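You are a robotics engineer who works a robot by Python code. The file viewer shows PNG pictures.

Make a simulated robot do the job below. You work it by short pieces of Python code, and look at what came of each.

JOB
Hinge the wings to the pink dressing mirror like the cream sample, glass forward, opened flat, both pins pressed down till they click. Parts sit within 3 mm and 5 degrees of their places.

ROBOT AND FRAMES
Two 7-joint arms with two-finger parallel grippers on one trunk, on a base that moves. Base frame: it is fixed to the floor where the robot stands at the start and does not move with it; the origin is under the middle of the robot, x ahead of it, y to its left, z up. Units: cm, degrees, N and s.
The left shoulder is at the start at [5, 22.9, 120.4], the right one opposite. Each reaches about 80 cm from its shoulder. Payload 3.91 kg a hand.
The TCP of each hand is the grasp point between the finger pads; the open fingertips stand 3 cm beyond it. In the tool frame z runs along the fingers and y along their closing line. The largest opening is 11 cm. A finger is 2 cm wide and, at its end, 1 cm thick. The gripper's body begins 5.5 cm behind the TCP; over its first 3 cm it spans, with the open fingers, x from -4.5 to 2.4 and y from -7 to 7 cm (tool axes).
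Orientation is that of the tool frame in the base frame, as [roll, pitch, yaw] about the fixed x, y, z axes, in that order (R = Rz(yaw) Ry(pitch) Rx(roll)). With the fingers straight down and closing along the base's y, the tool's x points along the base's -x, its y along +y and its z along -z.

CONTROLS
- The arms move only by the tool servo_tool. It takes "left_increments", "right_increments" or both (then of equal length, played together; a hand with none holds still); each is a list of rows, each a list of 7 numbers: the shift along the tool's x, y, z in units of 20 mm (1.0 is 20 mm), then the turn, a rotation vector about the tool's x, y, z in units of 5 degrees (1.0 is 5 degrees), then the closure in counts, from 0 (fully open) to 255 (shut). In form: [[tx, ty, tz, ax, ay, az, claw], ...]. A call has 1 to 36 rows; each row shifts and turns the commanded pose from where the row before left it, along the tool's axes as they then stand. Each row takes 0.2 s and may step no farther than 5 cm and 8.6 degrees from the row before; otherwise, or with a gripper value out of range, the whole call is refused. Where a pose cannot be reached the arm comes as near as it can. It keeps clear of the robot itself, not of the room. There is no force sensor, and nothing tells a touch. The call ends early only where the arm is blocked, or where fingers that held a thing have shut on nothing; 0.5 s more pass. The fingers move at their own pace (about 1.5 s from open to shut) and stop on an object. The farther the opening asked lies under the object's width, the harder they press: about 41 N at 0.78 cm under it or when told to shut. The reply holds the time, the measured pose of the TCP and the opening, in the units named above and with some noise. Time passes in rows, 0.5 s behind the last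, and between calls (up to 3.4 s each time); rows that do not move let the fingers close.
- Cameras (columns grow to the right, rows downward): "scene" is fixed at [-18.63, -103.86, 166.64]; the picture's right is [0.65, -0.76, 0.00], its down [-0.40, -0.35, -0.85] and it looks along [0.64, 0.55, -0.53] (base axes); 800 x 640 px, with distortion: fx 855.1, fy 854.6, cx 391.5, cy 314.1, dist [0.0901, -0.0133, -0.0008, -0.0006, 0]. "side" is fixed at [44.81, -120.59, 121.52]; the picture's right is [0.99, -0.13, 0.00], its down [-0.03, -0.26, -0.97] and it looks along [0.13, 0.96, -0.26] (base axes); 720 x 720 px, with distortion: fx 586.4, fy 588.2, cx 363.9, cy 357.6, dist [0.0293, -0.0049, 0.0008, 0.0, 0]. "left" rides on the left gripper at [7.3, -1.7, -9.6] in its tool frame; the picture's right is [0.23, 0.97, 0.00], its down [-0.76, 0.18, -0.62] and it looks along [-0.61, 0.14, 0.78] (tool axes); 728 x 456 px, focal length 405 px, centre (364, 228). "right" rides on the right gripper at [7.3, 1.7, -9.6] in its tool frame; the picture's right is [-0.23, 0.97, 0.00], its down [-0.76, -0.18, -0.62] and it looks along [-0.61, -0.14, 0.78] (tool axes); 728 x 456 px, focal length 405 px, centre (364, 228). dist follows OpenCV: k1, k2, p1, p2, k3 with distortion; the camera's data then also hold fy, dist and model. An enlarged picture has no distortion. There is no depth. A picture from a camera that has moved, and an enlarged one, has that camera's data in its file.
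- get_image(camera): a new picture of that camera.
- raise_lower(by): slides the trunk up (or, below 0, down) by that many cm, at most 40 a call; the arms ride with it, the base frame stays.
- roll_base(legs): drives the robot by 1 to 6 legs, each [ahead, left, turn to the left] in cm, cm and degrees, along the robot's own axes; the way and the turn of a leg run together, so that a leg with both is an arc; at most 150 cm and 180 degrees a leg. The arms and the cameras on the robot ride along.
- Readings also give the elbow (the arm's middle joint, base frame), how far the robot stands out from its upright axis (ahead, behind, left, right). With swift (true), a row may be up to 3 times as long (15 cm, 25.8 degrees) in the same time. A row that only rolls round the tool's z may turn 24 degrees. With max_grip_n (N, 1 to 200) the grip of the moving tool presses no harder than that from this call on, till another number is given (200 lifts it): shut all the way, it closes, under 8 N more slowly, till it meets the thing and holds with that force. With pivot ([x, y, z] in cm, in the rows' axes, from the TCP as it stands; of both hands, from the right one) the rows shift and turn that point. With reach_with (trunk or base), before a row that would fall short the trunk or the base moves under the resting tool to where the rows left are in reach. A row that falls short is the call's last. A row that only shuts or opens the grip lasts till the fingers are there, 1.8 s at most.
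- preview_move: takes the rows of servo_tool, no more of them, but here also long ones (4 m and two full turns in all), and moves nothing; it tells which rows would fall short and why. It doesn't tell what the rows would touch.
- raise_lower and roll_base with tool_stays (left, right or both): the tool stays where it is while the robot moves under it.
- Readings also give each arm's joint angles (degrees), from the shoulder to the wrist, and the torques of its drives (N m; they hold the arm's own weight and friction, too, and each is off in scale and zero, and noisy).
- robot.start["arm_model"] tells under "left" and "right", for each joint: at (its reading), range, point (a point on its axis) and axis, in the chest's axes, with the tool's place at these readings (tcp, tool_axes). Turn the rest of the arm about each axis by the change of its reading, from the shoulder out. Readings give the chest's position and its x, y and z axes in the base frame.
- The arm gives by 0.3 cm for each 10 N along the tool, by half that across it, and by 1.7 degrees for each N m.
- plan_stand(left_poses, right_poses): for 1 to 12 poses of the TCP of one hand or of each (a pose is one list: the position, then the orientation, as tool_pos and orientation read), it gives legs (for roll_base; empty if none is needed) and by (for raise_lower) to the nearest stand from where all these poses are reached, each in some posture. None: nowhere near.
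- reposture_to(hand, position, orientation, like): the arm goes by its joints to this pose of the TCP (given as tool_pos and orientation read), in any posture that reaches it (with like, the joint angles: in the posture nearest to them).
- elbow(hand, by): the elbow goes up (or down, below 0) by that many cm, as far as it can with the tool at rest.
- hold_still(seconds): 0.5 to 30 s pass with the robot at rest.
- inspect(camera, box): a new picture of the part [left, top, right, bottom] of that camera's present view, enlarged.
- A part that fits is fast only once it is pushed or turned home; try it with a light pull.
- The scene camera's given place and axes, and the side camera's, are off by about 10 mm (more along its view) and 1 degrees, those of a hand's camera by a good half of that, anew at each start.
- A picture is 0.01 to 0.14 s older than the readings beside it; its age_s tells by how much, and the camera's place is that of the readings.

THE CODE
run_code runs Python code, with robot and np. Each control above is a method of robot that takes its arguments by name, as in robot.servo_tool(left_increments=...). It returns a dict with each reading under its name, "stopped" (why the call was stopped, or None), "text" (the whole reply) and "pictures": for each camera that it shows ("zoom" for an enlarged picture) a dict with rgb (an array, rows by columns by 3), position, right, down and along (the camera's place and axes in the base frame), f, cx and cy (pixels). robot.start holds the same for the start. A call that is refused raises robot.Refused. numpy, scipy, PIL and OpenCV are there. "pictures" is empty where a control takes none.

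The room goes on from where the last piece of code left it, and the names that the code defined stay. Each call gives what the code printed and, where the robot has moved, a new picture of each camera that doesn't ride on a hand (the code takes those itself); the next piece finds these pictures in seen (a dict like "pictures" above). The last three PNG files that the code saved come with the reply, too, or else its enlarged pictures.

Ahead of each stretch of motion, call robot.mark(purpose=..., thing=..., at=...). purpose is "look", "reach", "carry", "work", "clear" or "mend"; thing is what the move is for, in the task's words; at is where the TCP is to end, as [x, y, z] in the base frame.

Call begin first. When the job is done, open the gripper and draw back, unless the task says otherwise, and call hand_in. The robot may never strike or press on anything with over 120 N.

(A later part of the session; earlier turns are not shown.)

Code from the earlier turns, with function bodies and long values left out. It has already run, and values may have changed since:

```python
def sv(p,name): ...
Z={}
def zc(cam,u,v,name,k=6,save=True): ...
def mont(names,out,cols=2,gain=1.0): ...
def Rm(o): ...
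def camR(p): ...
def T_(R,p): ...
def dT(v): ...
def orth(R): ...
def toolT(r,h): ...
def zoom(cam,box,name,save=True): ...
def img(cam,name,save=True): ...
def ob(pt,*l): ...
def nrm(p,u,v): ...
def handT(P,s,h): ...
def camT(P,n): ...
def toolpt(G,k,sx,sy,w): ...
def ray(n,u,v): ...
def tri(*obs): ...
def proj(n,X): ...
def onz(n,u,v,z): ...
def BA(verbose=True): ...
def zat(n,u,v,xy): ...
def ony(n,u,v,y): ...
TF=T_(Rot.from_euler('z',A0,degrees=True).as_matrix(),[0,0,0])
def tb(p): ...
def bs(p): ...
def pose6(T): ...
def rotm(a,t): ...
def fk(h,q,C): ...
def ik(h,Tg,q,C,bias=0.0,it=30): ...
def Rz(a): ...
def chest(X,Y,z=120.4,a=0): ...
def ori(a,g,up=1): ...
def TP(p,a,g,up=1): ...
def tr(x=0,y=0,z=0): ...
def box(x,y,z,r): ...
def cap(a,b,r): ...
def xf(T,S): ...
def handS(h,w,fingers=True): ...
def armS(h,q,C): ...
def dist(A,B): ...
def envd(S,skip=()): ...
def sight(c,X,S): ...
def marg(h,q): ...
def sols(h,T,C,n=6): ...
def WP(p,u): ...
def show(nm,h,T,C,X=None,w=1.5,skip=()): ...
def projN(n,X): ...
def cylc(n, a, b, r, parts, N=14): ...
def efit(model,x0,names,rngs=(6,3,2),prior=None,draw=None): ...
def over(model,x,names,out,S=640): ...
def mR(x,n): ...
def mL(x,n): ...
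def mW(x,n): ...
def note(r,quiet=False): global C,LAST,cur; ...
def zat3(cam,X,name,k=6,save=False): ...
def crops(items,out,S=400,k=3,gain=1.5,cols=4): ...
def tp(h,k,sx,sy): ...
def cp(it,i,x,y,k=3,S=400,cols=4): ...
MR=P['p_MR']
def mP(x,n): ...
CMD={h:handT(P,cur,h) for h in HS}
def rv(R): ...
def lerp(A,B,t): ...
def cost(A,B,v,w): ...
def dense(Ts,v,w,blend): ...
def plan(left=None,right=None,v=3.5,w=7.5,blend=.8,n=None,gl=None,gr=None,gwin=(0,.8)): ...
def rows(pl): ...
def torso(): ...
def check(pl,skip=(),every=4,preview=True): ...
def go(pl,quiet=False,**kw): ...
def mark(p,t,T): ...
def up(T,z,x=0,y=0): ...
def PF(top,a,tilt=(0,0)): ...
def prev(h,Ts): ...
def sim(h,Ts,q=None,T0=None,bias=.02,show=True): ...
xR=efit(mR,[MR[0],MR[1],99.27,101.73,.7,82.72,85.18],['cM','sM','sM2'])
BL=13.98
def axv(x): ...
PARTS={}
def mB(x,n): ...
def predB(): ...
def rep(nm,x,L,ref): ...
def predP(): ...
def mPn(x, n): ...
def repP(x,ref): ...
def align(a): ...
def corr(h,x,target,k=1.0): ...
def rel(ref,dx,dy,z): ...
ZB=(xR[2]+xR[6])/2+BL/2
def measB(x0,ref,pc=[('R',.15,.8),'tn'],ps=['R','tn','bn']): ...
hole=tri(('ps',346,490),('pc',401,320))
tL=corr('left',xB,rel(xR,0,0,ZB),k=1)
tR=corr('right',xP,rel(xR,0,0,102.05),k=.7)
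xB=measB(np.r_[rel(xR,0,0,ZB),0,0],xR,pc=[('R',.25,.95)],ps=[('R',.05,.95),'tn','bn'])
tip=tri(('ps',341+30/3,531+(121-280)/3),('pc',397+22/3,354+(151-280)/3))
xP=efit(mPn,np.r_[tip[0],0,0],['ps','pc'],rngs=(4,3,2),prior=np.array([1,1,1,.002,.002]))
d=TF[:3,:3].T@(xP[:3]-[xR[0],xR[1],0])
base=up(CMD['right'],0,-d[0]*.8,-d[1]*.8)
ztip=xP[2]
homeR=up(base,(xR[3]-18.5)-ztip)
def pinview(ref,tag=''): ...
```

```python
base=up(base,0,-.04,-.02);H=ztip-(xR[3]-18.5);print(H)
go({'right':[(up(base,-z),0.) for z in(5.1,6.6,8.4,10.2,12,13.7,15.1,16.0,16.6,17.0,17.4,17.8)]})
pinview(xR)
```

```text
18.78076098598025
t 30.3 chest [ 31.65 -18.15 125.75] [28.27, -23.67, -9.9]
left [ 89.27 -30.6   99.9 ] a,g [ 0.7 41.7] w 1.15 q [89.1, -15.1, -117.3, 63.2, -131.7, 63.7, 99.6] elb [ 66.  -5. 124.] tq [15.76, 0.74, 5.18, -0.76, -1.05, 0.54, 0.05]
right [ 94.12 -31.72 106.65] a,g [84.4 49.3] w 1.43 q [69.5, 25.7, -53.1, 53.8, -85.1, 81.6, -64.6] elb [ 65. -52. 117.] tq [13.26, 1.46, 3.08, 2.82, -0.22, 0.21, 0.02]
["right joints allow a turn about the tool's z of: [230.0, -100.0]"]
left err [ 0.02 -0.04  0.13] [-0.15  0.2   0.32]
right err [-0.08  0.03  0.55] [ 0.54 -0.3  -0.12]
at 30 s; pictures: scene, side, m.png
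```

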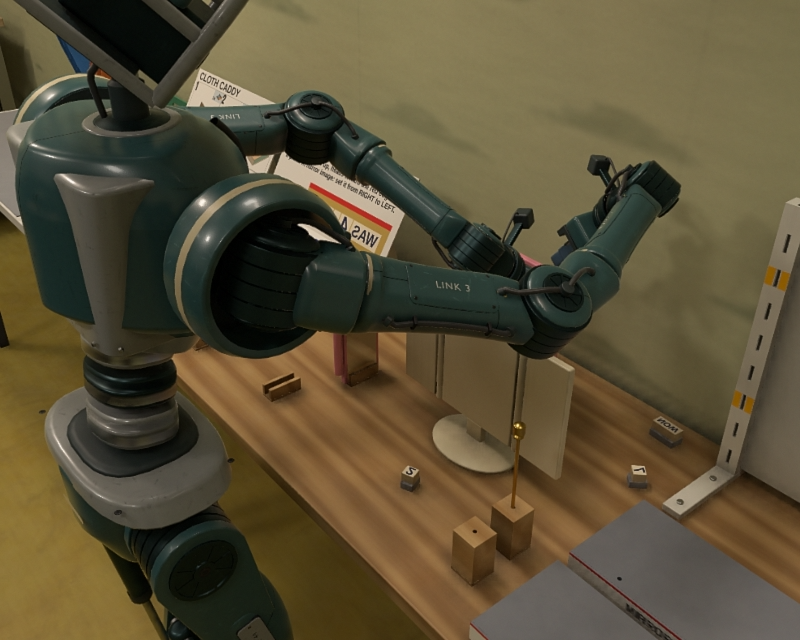

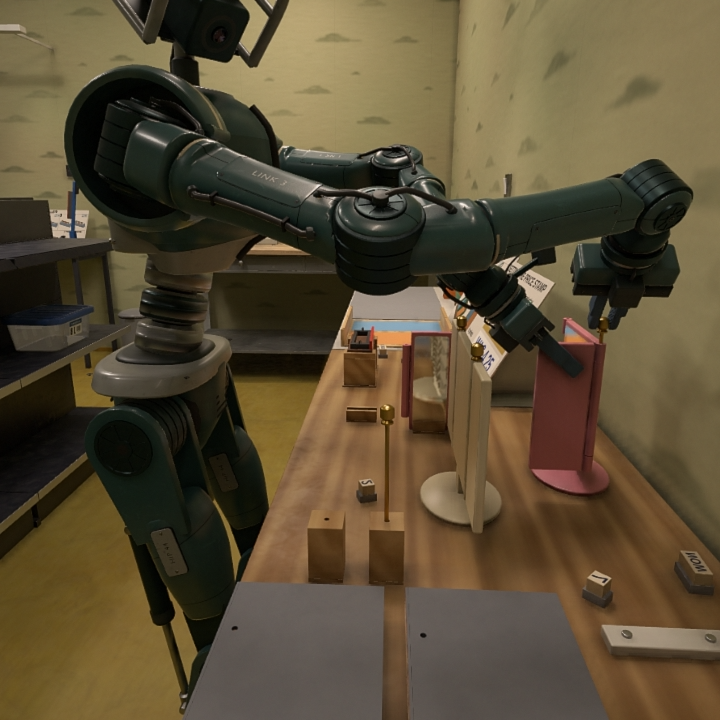

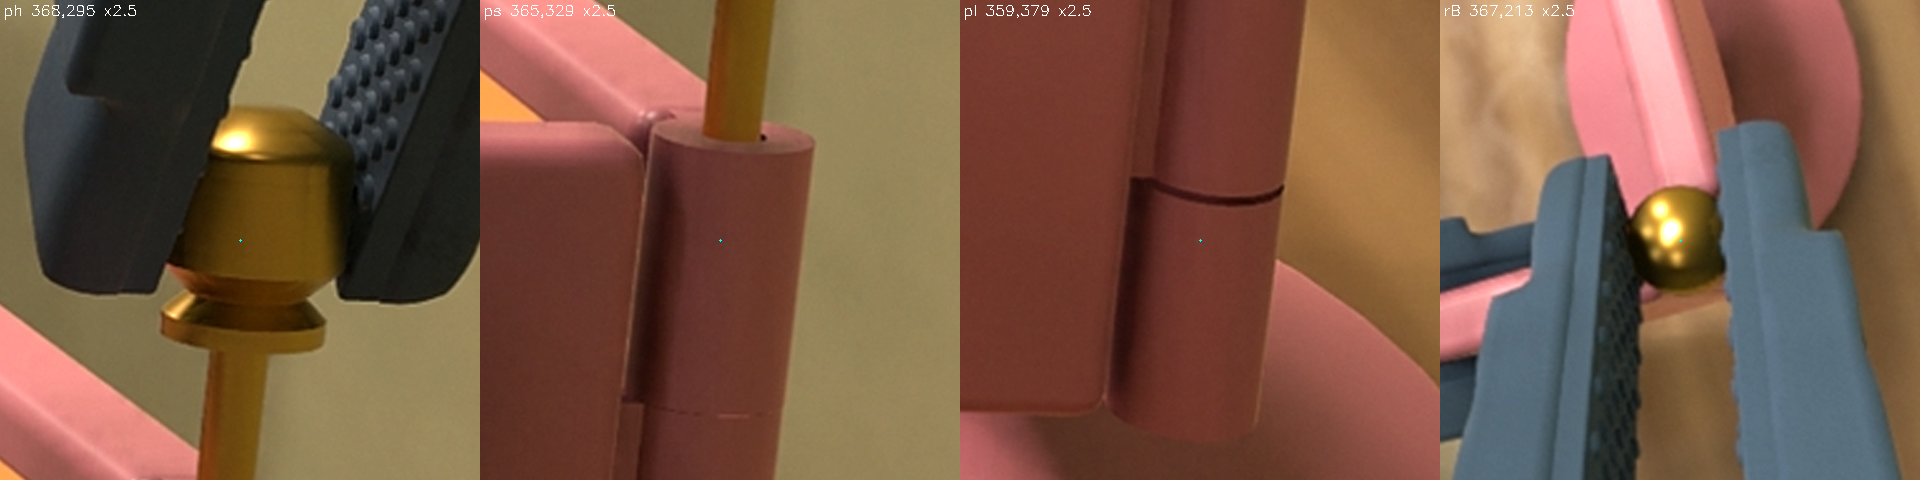

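```python
def collar(ref,z0):
    zat3('side',np.r_[ref[:2],102.5],'ps')
    def mC(x,n):return cylc(n,[x[0],ref[1],x[1]],[x[0],ref[1],x[1]+.15],.7,['bn','tn'])
    x=efit(mC,[ref[0],z0],['ps'],rngs=(4,2),prior=np.array([.05,1]));print('collar gap',round(x[1]-101.74,3));return x
x=collar(xR,103.2)
zat3('side',MR-[0,-5,20],'pb')
crops([('ps',proj('ps',np.r_[xR[:2],x[1]]))],'m',S=640,k=3,gain=1.4)
img('left','lB')
sv(Z['pb'],'pb.png')
```

```text
n 2 med 0.0 x [ 87.186 103.2  ]
collar gap 1.46
at 30 s; pictures: m.png, lB.png, pb.png
```

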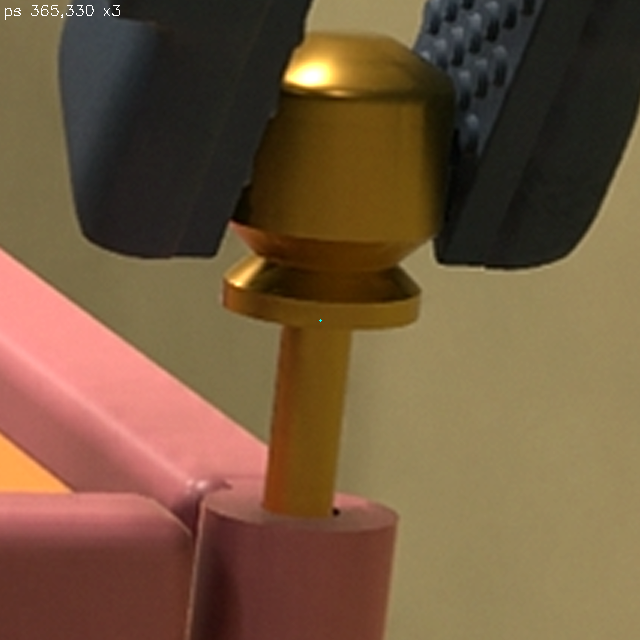

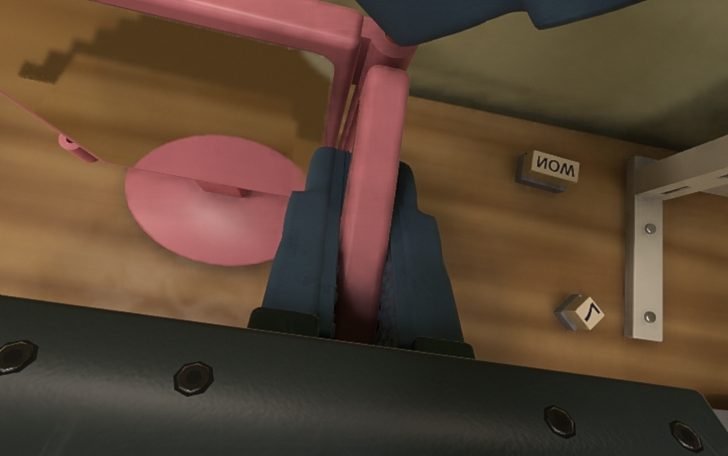

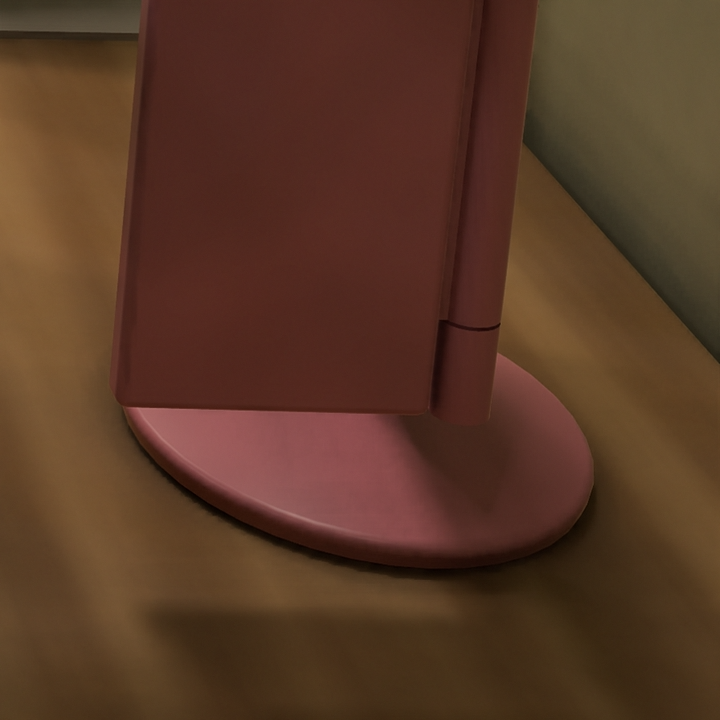

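```python
go({'right':[(up(base,-z,.08),0.) for z in(18.1,18.45,18.8)]})
pinview(xR)
```

```text
t 31.3 chest [ 31.65 -18.15 125.75] [28.27, -23.67, -9.9]
left [ 89.26 -30.61  99.9 ] a,g [ 0.6 41.7] w 1.15 q [89.1, -15.1, -117.3, 63.2, -131.6, 63.7, 99.6] elb [ 66.  -5. 124.] tq [16.05, 0.73, 5.09, -1.37, -1.14, 0.54, 0.1]
right [ 94.14 -31.67 105.65] a,g [85.  49.6] w 1.43 q [68.8, 25.3, -53.3, 52.8, -85.2, 81.0, -65.7] elb [ 64. -53. 117.] tq [14.21, 0.81, 3.11, 2.17, -0.35, 0.0, 0.02]
["right joints allow a turn about the tool's z of: [240.0, -100.0]"]
left err [ 0.01 -0.04  0.13] [-0.15  0.2   0.22]
right err [-0.13  0.08  0.55] [ 0.26 -0.05  0.17]
at 31 s; pictures: scene, side, m.png
```

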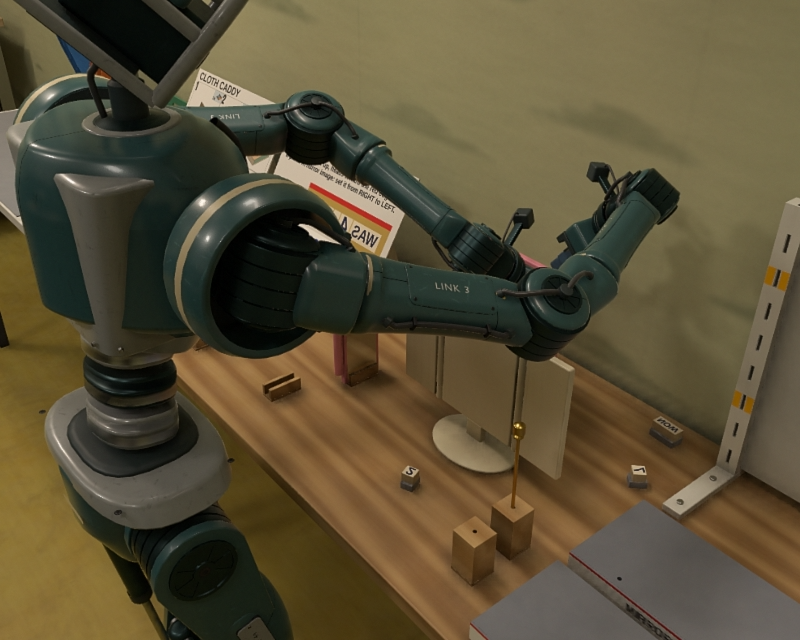

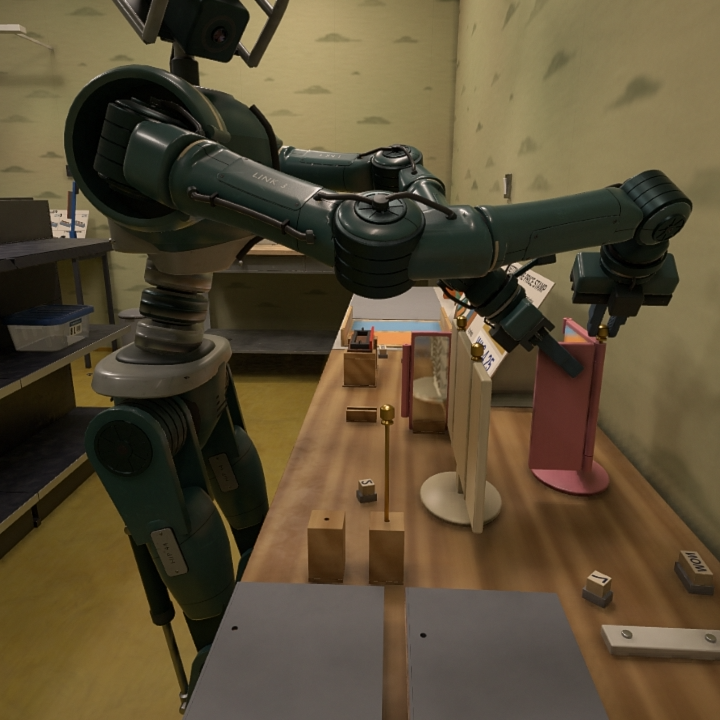

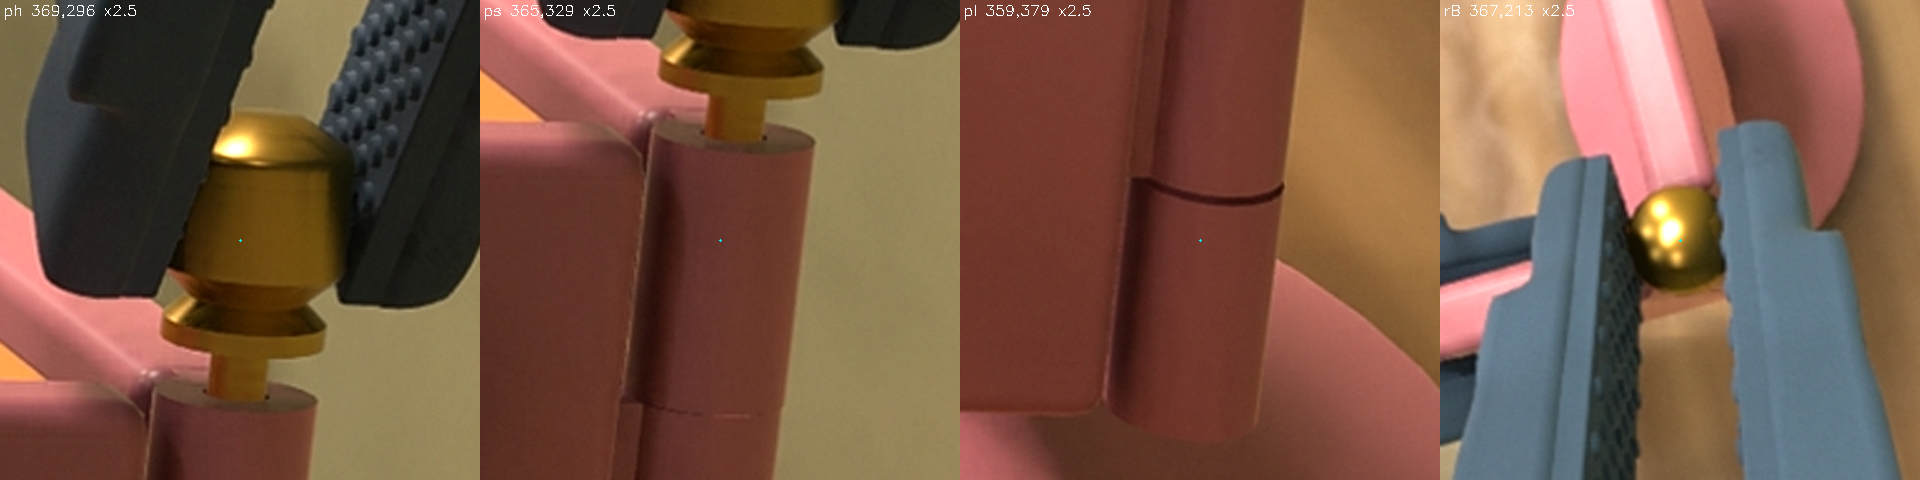

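```python
go({'right':[(up(base,-z,.1),0.) for z in(19.15,19.5,19.8)]})
pinview(xR)
zat3('side',[67.6,-53.5,102],'ss');crops([('ps',proj('ps',np.r_[xR[:2],102.2])),('ss',proj('ss',[67.65,-53.5,102.2]))],'m2',S=640,k=4,gain=1.4)
```

```text
t 32.0 chest [ 31.7  -18.15 125.98] [28.27, -23.67, -9.9]
left [ 89.24 -30.6   99.9 ] a,g [ 0.6 41.7] w 1.15 q [89.1, -15.1, -117.4, 63.1, -131.6, 63.6, 99.5] elb [ 66.  -5. 125.] tq [15.54, -0.09, 5.5, -1.51, -1.22, 0.58, 0.12]
right [ 94.14 -31.76 105.02] a,g [84.8 49.4] w 1.43 q [68.4, 25.1, -53.4, 52.2, -85.2, 80.6, -66.3] elb [ 64. -52. 117.] tq [8.6, 0.8, 0.82, 0.85, -1.37, -0.05, -0.2]
["right joints allow a turn about the tool's z of: [240.0, -100.0]"]
left err [-0.01 -0.03  0.13] [-0.15  0.2   0.22]
right err [-0.15 -0.    0.92] [ 0.46 -0.06 -0.03]
at 32 s; pictures: scene, side, m.png, m2.png
```

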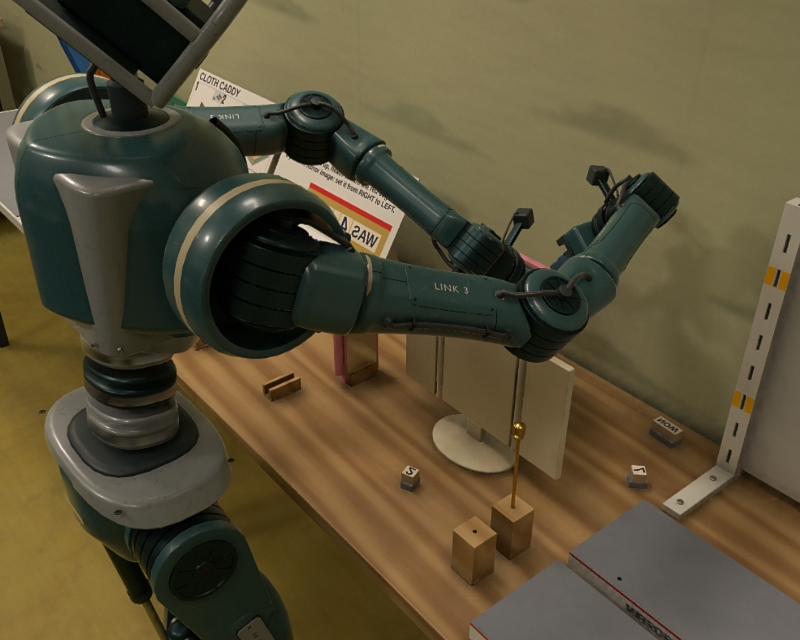

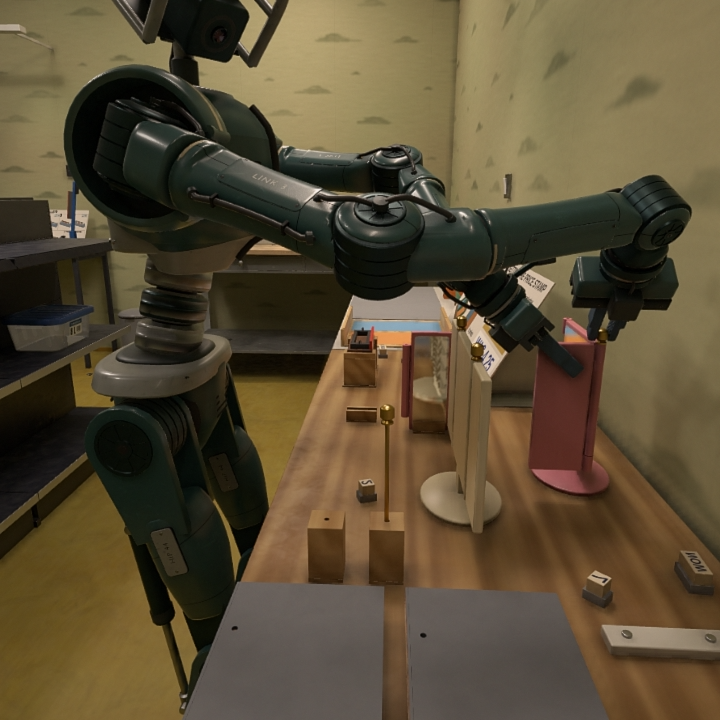

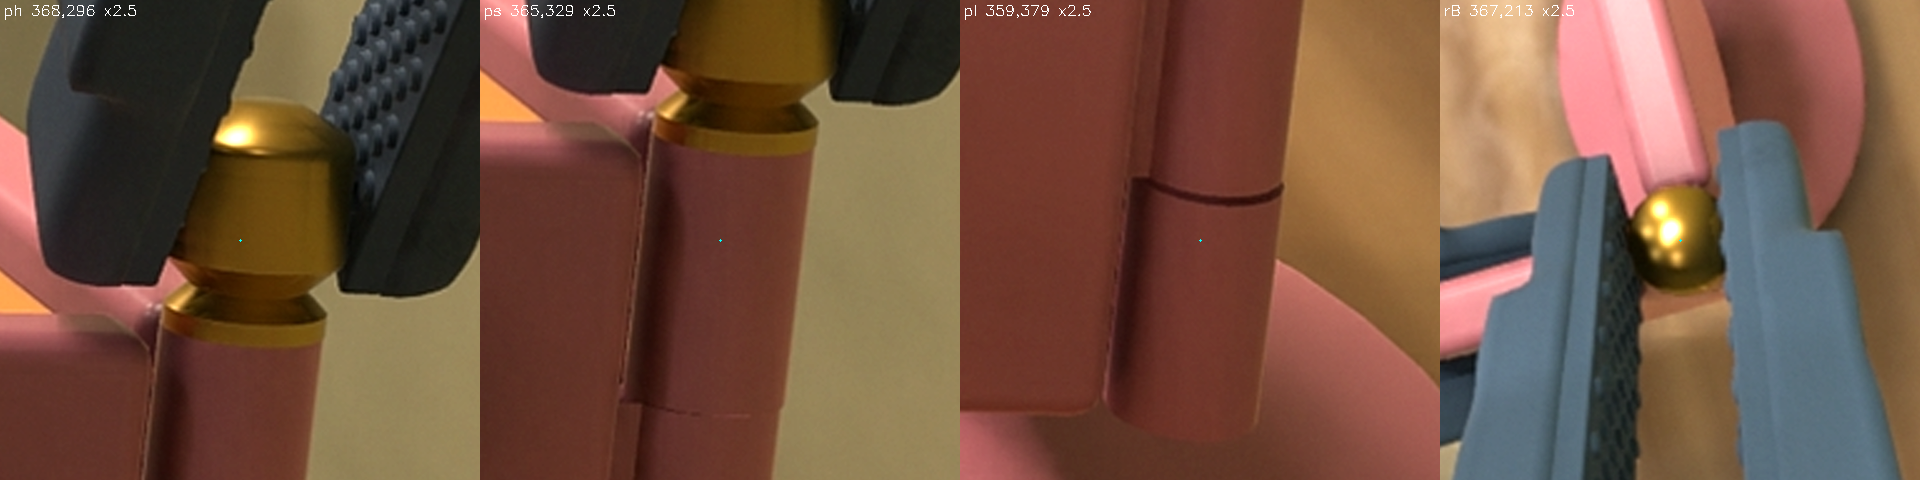

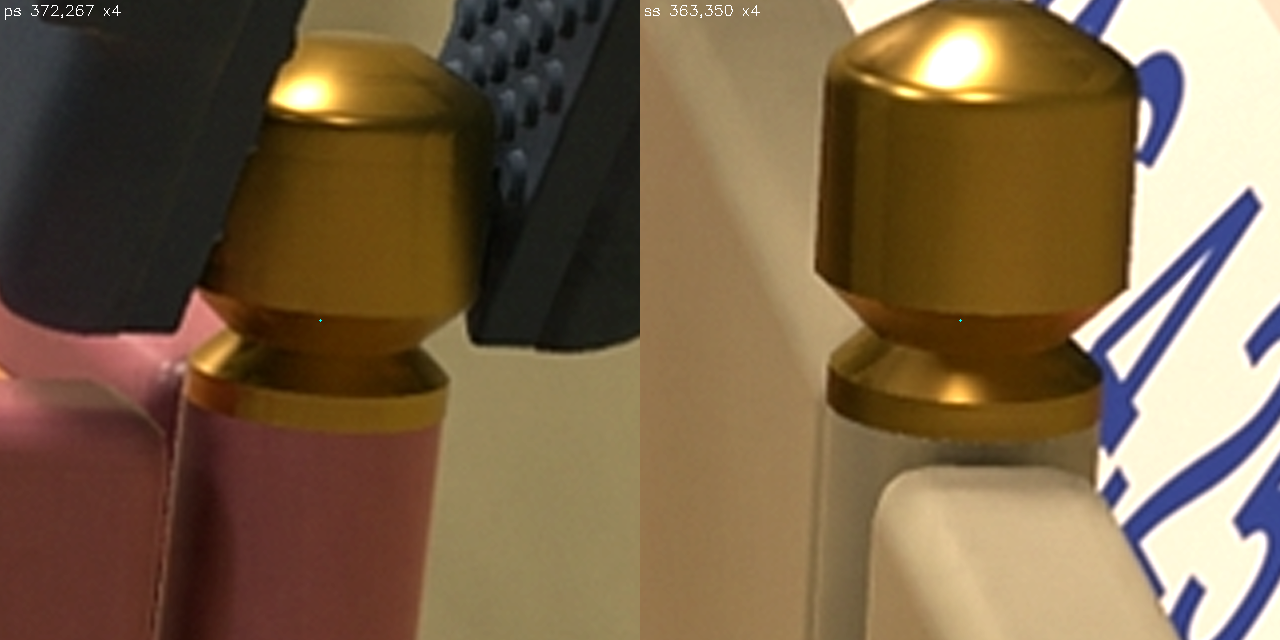

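```python
mark('work','first pin, light pull',up(base,-18.15))
go({'right':[(up(base,-z,.0),0.) for z in(19.2,18.6,18.15)]})
pinview(xR)
```

```text
t 33.0 chest [ 31.92 -18.17 125.81] [28.27, -23.67, -9.9]
left [ 89.28 -30.62  99.94] a,g [ 0.4 41.7] w 1.15 q [89.3, -15.1, -117.2, 63.5, -131.6, 63.8, 99.7] elb [ 66.  -5. 125.] tq [14.8, 1.41, 4.46, -1.75, -1.0, 0.64, 0.08]
right [ 94.21 -31.75 105.28] a,g [84.9 50. ] w 1.42 q [68.7, 25.5, -53.6, 53.4, -85.5, 80.8, -65.2] elb [ 64. -53. 117.] tq [22.86, 1.2, 7.38, 4.56, 1.54, -0.03, 0.09]
["right joints allow a turn about the tool's z of: [240.0, -100.0]"]
left err [ 0.02 -0.06  0.17] [-0.29  0.2   0.07]
right err [ 0.02  0.   -0.47] [-0.13  0.06  0.04]
at 33 s; pictures: scene, side, m.png
```

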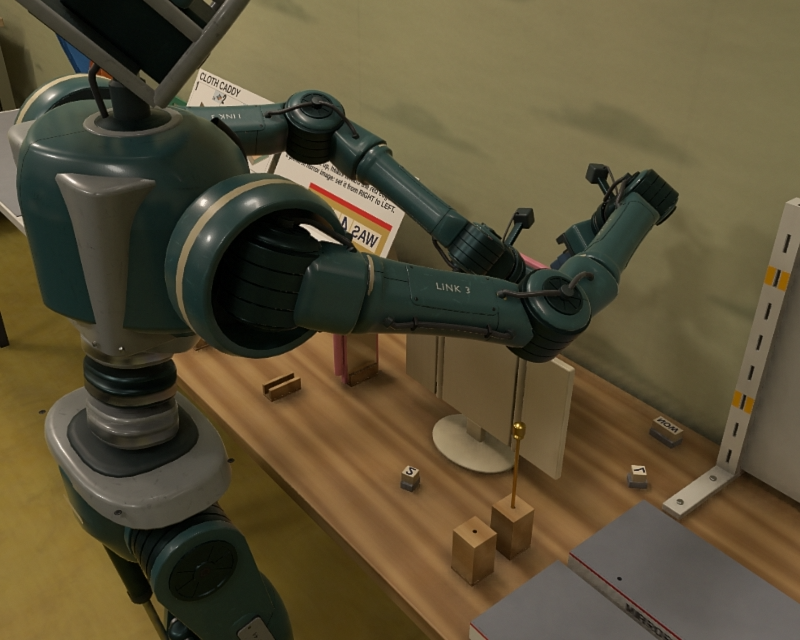

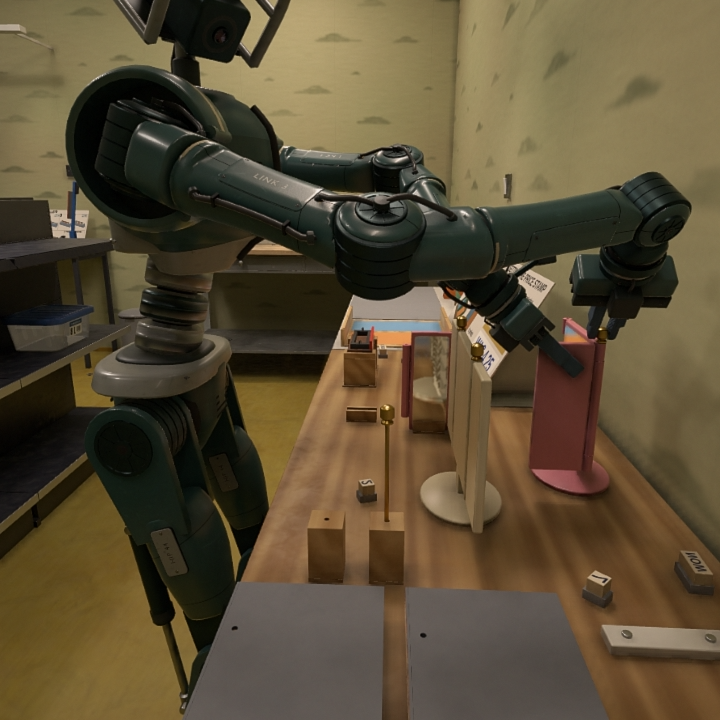

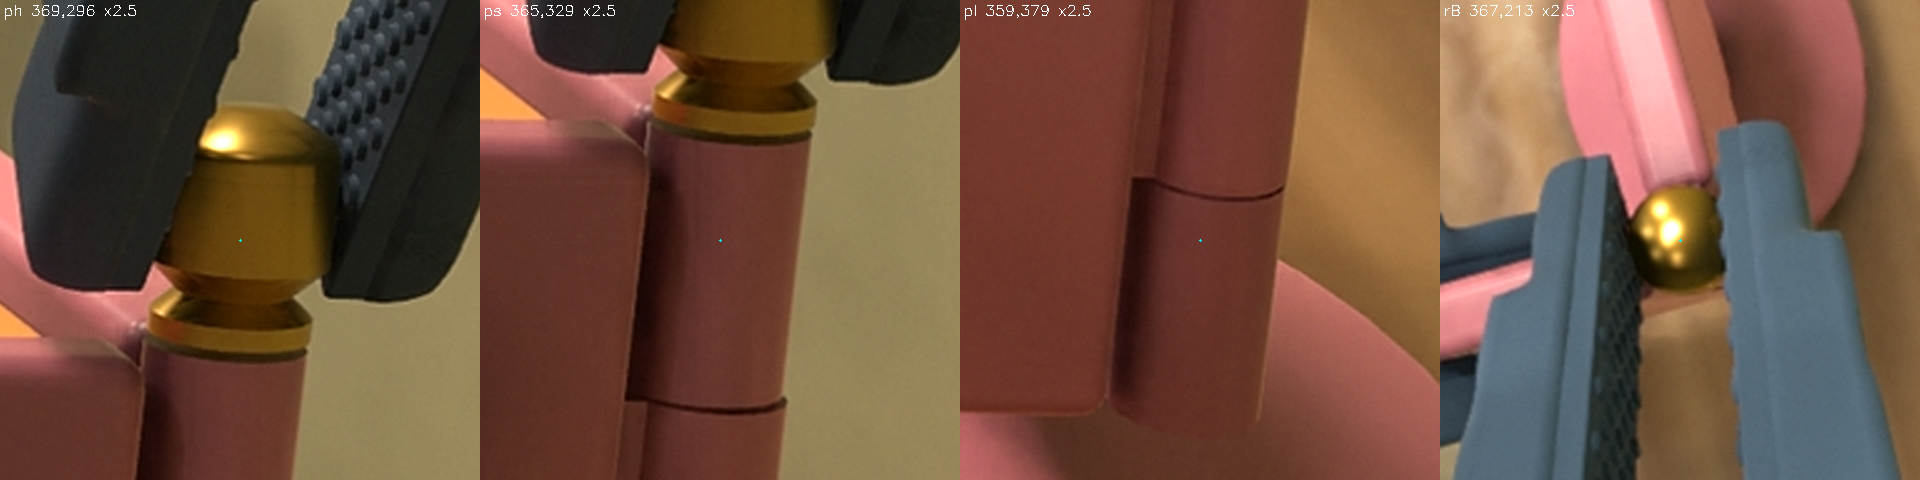

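```python
go({'right':[(up(base,-z,.0),0.) for z in(17.9,)]})
pinview(xR)
```

```text
t 33.6 chest [ 31.93 -18.18 125.82] [28.27, -23.67, -9.9]
left [ 89.27 -30.55  99.93] a,g [ 0.2 41.5] w 1.15 q [89.3, -15.0, -117.2, 63.6, -131.8, 63.7, 99.9] elb [ 66.  -5. 124.] tq [14.02, 1.16, 4.28, -1.18, -0.85, 0.59, -0.02]
right [ 94.24 -31.64 105.53] a,g [84.7 50.2] w 1.42 q [69.1, 25.4, -53.7, 53.4, -85.6, 81.1, -64.9] elb [ 65. -53. 117.] tq [24.45, 1.43, 7.89, 5.35, 1.87, -0.25, 0.2]
["right joints allow a turn about the tool's z of: [240.0, -100.0]"]
left err [0.02 0.01 0.16] [-0.49 -0.    0.05]
right err [ 0.05  0.12 -0.47] [-0.33  0.01 -0.13]
at 34 s; pictures: scene, side, m.png
```

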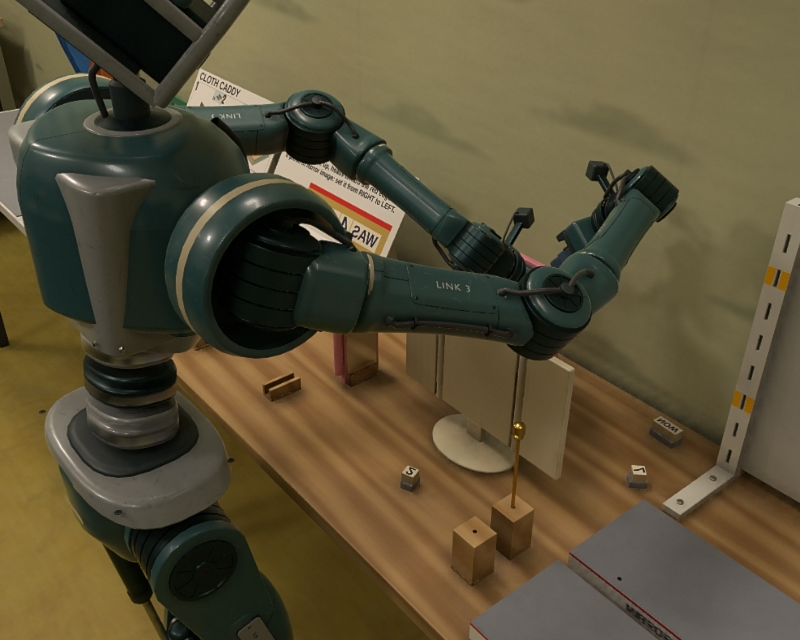

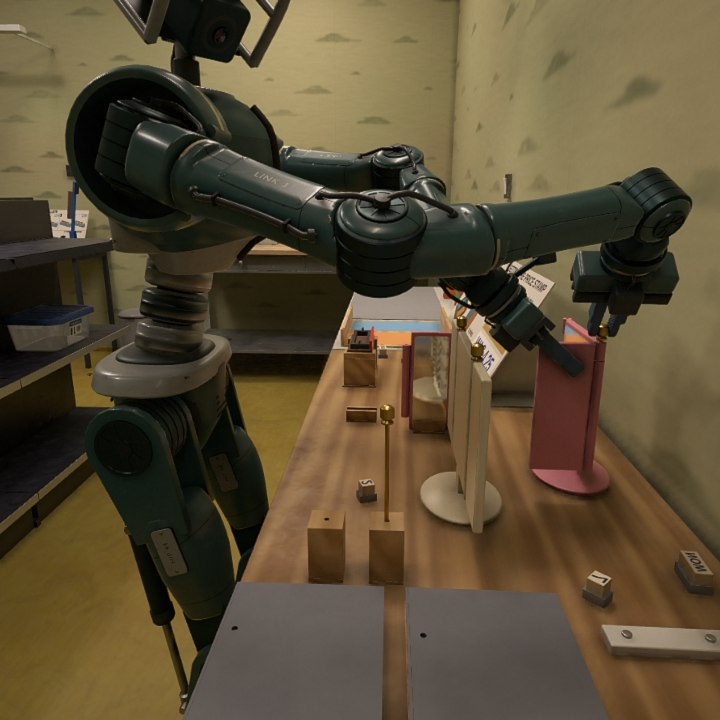

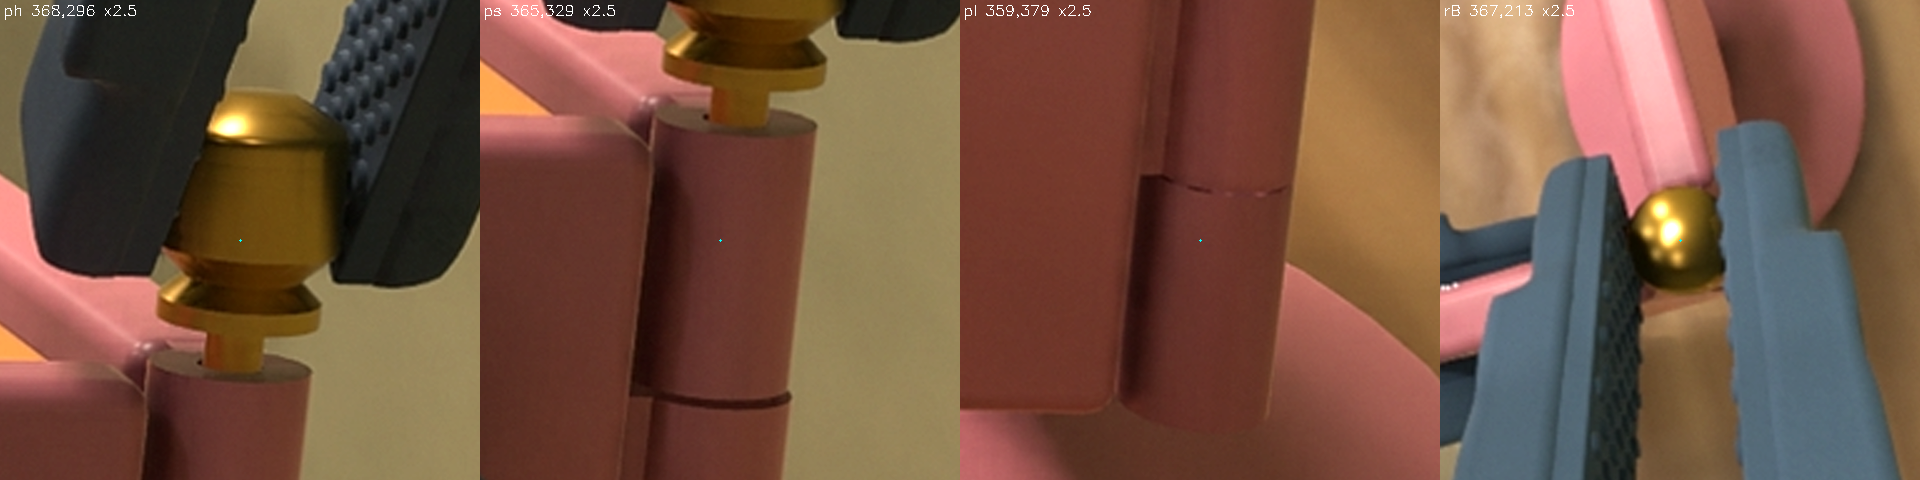

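```python
mark('work','first pin, lifted clear to press again',up(base,-15.6))
go({'right':[(up(base,-z,.0),0.) for z in(17.5,17.0,16.5,16.0,15.6)]})
pinview(xR)
def mK(x,n):
    if n=='kl':return cylc(n,[x[0]+x[3],x[1],x[2]-19.03],[x[0]+x[3],x[1],x[2]-16.56],.7,['R','bn'])
    return cylc(n,[x[0],x[1],x[2]-2.47],[x[0],x[1],x[2]],.7,['R','tn'])
zat3('side',MR,'kt');zat3('side',MR-[0,0,17],'kl')
print(efit(mK,[xR[0],xR[1],xR[3],0],['kt','kl'],prior=np.array([1,.01,1,1]))-[xR[0],xR[1],xR[3],0])
img('left','lB')
```

```text
t 34.9 chest [ 31.91 -18.19 125.82] [28.27, -23.67, -9.9]
left [ 89.25 -30.57  99.91] a,g [ 0.5 41.5] w 1.15 q [89.3, -15.0, -117.3, 63.6, -131.9, 63.8, 100.0] elb [ 66.  -4. 124.] tq [13.2, 1.06, 4.25, -0.74, -0.67, 0.5, -0.01]
right [ 94.22 -31.59 108.01] a,g [84.7 50.1] w 1.42 q [71.1, 25.8, -53.4, 54.5, -85.1, 82.8, -62.9] elb [ 65. -53. 118.] tq [23.49, 1.05, 7.91, 5.35, 1.98, -0.31, 0.15]
["right joints allow a turn about the tool's z of: [230.0, -100.0]"]
left err [-0.    0.    0.14] [-0.29 -0.    0.17]
right err [ 0.03  0.17 -0.29] [-0.25 -0.16  0.04]
n 44 med 0.23 x [ 87.185 -47.223 101.871   0.09 ]
[-0.00116303 -0.00492458  0.13168359  0.08992496]
at 35 s; pictures: scene, side, m.png, lB.png
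```

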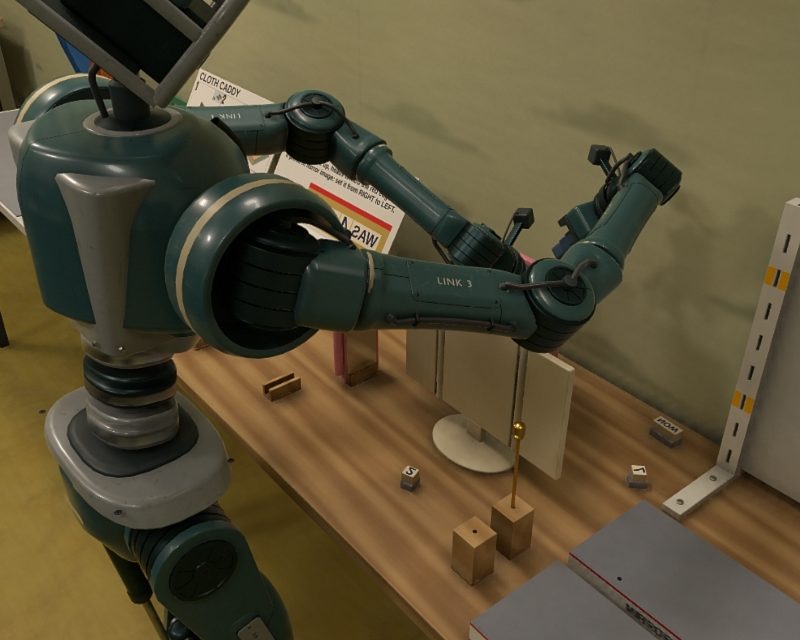

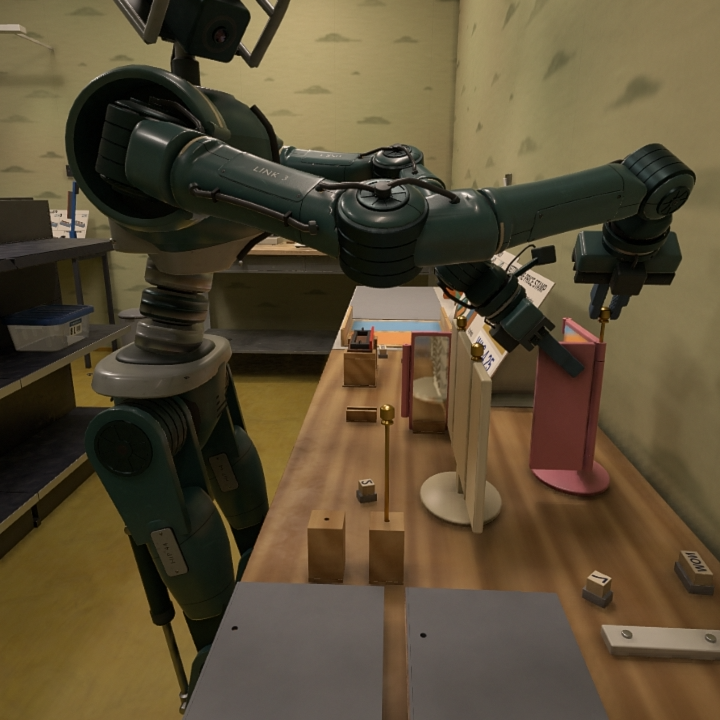

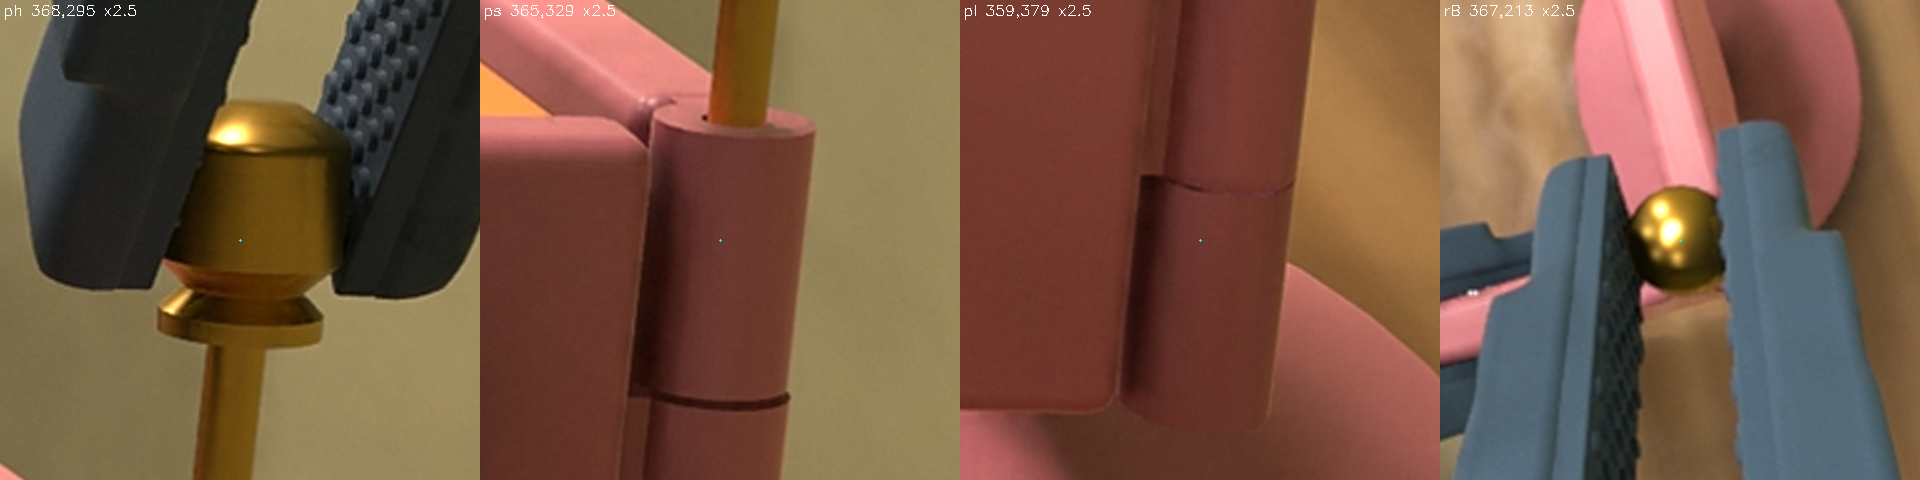

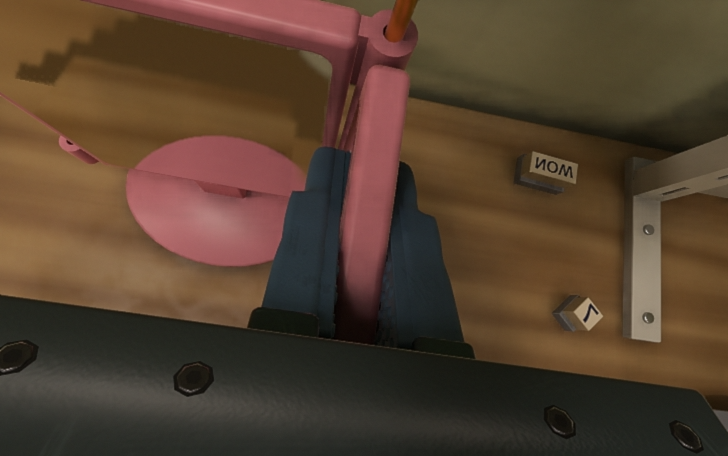

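```python
mark('work','first pin, lifted clear to press again',up(base,.8))
go({'right':[(up(base,-z,.0),0.) for z in(14.8,13.6,12.2,11.0,10.3)]})
zat3('side',MR,'kt');zat3('side',MR-[0,0,17],'kl')
print(efit(mK,[xR[0],xR[1],xR[3],0],['kt','kl'],prior=np.array([1,.01,1,1]))-[xR[0],xR[1],xR[3],0])
go({'right':[(up(base,-z,.0),0.) for z in(9.3,7.7,5.9,4.1,2.4,.9,-.2,-.8)]})
zat3('side',MR,'kt');zat3('side',MR-[0,0,17],'kl')
print(efit(mK,[xR[0],xR[1],xR[3],0],['kt','kl'],prior=np.array([1,.01,1,1]))-[xR[0],xR[1],xR[3],0])
zat3('side',MR+[0,0,3],'ps');zat3('scene',MR,'pc')
crops([('ps',proj('ps',MR-[0,0,.6])),('pc',proj('pc',MR-[0,0,.6])),('kl',proj('kl',MR-[0,0,16]))],'m',S=600,gain=1.4)
```

```text
t 36.2 chest [ 31.9  -18.19 125.83] [28.27, -23.67, -9.9]
left [ 89.26 -30.58  99.9 ] a,g [ 0.8 41.5] w 1.15 q [89.3, -15.1, -117.4, 63.5, -131.9, 63.9, 99.9] elb [ 66.  -5. 125.] tq [13.04, 0.69, 4.78, -0.78, -0.51, 0.44, 0.08]
right [ 94.09 -31.75 113.34] a,g [84.9 50.1] w 1.42 q [76.5, 25.7, -52.9, 54.6, -84.0, 87.1, -59.4] elb [ 66. -53. 120.] tq [23.06, 1.02, 7.7, 4.83, 1.76, -0.45, 0.14]
["right joints allow a turn about the tool's z of: [230.0, -110.0]"]
left err [ 0.   -0.01  0.13] [-0.02 -0.01  0.27]
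right err [-0.1  -0.   -0.26] [-0.23 -0.    0.07]
n 43 med 0.05 x [ 87.197 -47.221 101.862   0.074]
[ 0.01102715 -0.00295064  0.12275234  0.07439743]
t 38.2 chest [ 31.84 -18.18 125.85] [28.27, -23.67, -9.9]
left [ 89.23 -30.51  99.83] a,g [ 0.3 41.6] w 1.15 q [89.2, -15.1, -117.3, 63.4, -131.8, 63.7, 99.8] elb [ 66.  -5. 125.] tq [14.94, 1.35, 4.77, -1.46, -0.82, 0.68, 0.03]
right [ 94.19 -31.85 124.76] a,g [84.7 49.8] w 1.42 q [89.7, 22.1, -52.0, 46.3, -81.8, 96.3, -56.2] elb [ 66. -50. 127.] tq [19.19, -0.05, 4.54, 2.94, 0.58, -0.19, 0.01]
["right joints allow a turn about the tool's z of: [230.0, -110.0]"]
left err [-0.02  0.06  0.06] [-0.29  0.1  -0.03]
right err [-0.   -0.09  0.06] [ 0.07  0.05 -0.16]
n 47 med 0.04 x [ 87.247 -47.221 101.687  -0.024]
[ 0.0613667  -0.00334272 -0.05241233 -0.0235595 ]
at 38 s; pictures: scene, side, m.png
```

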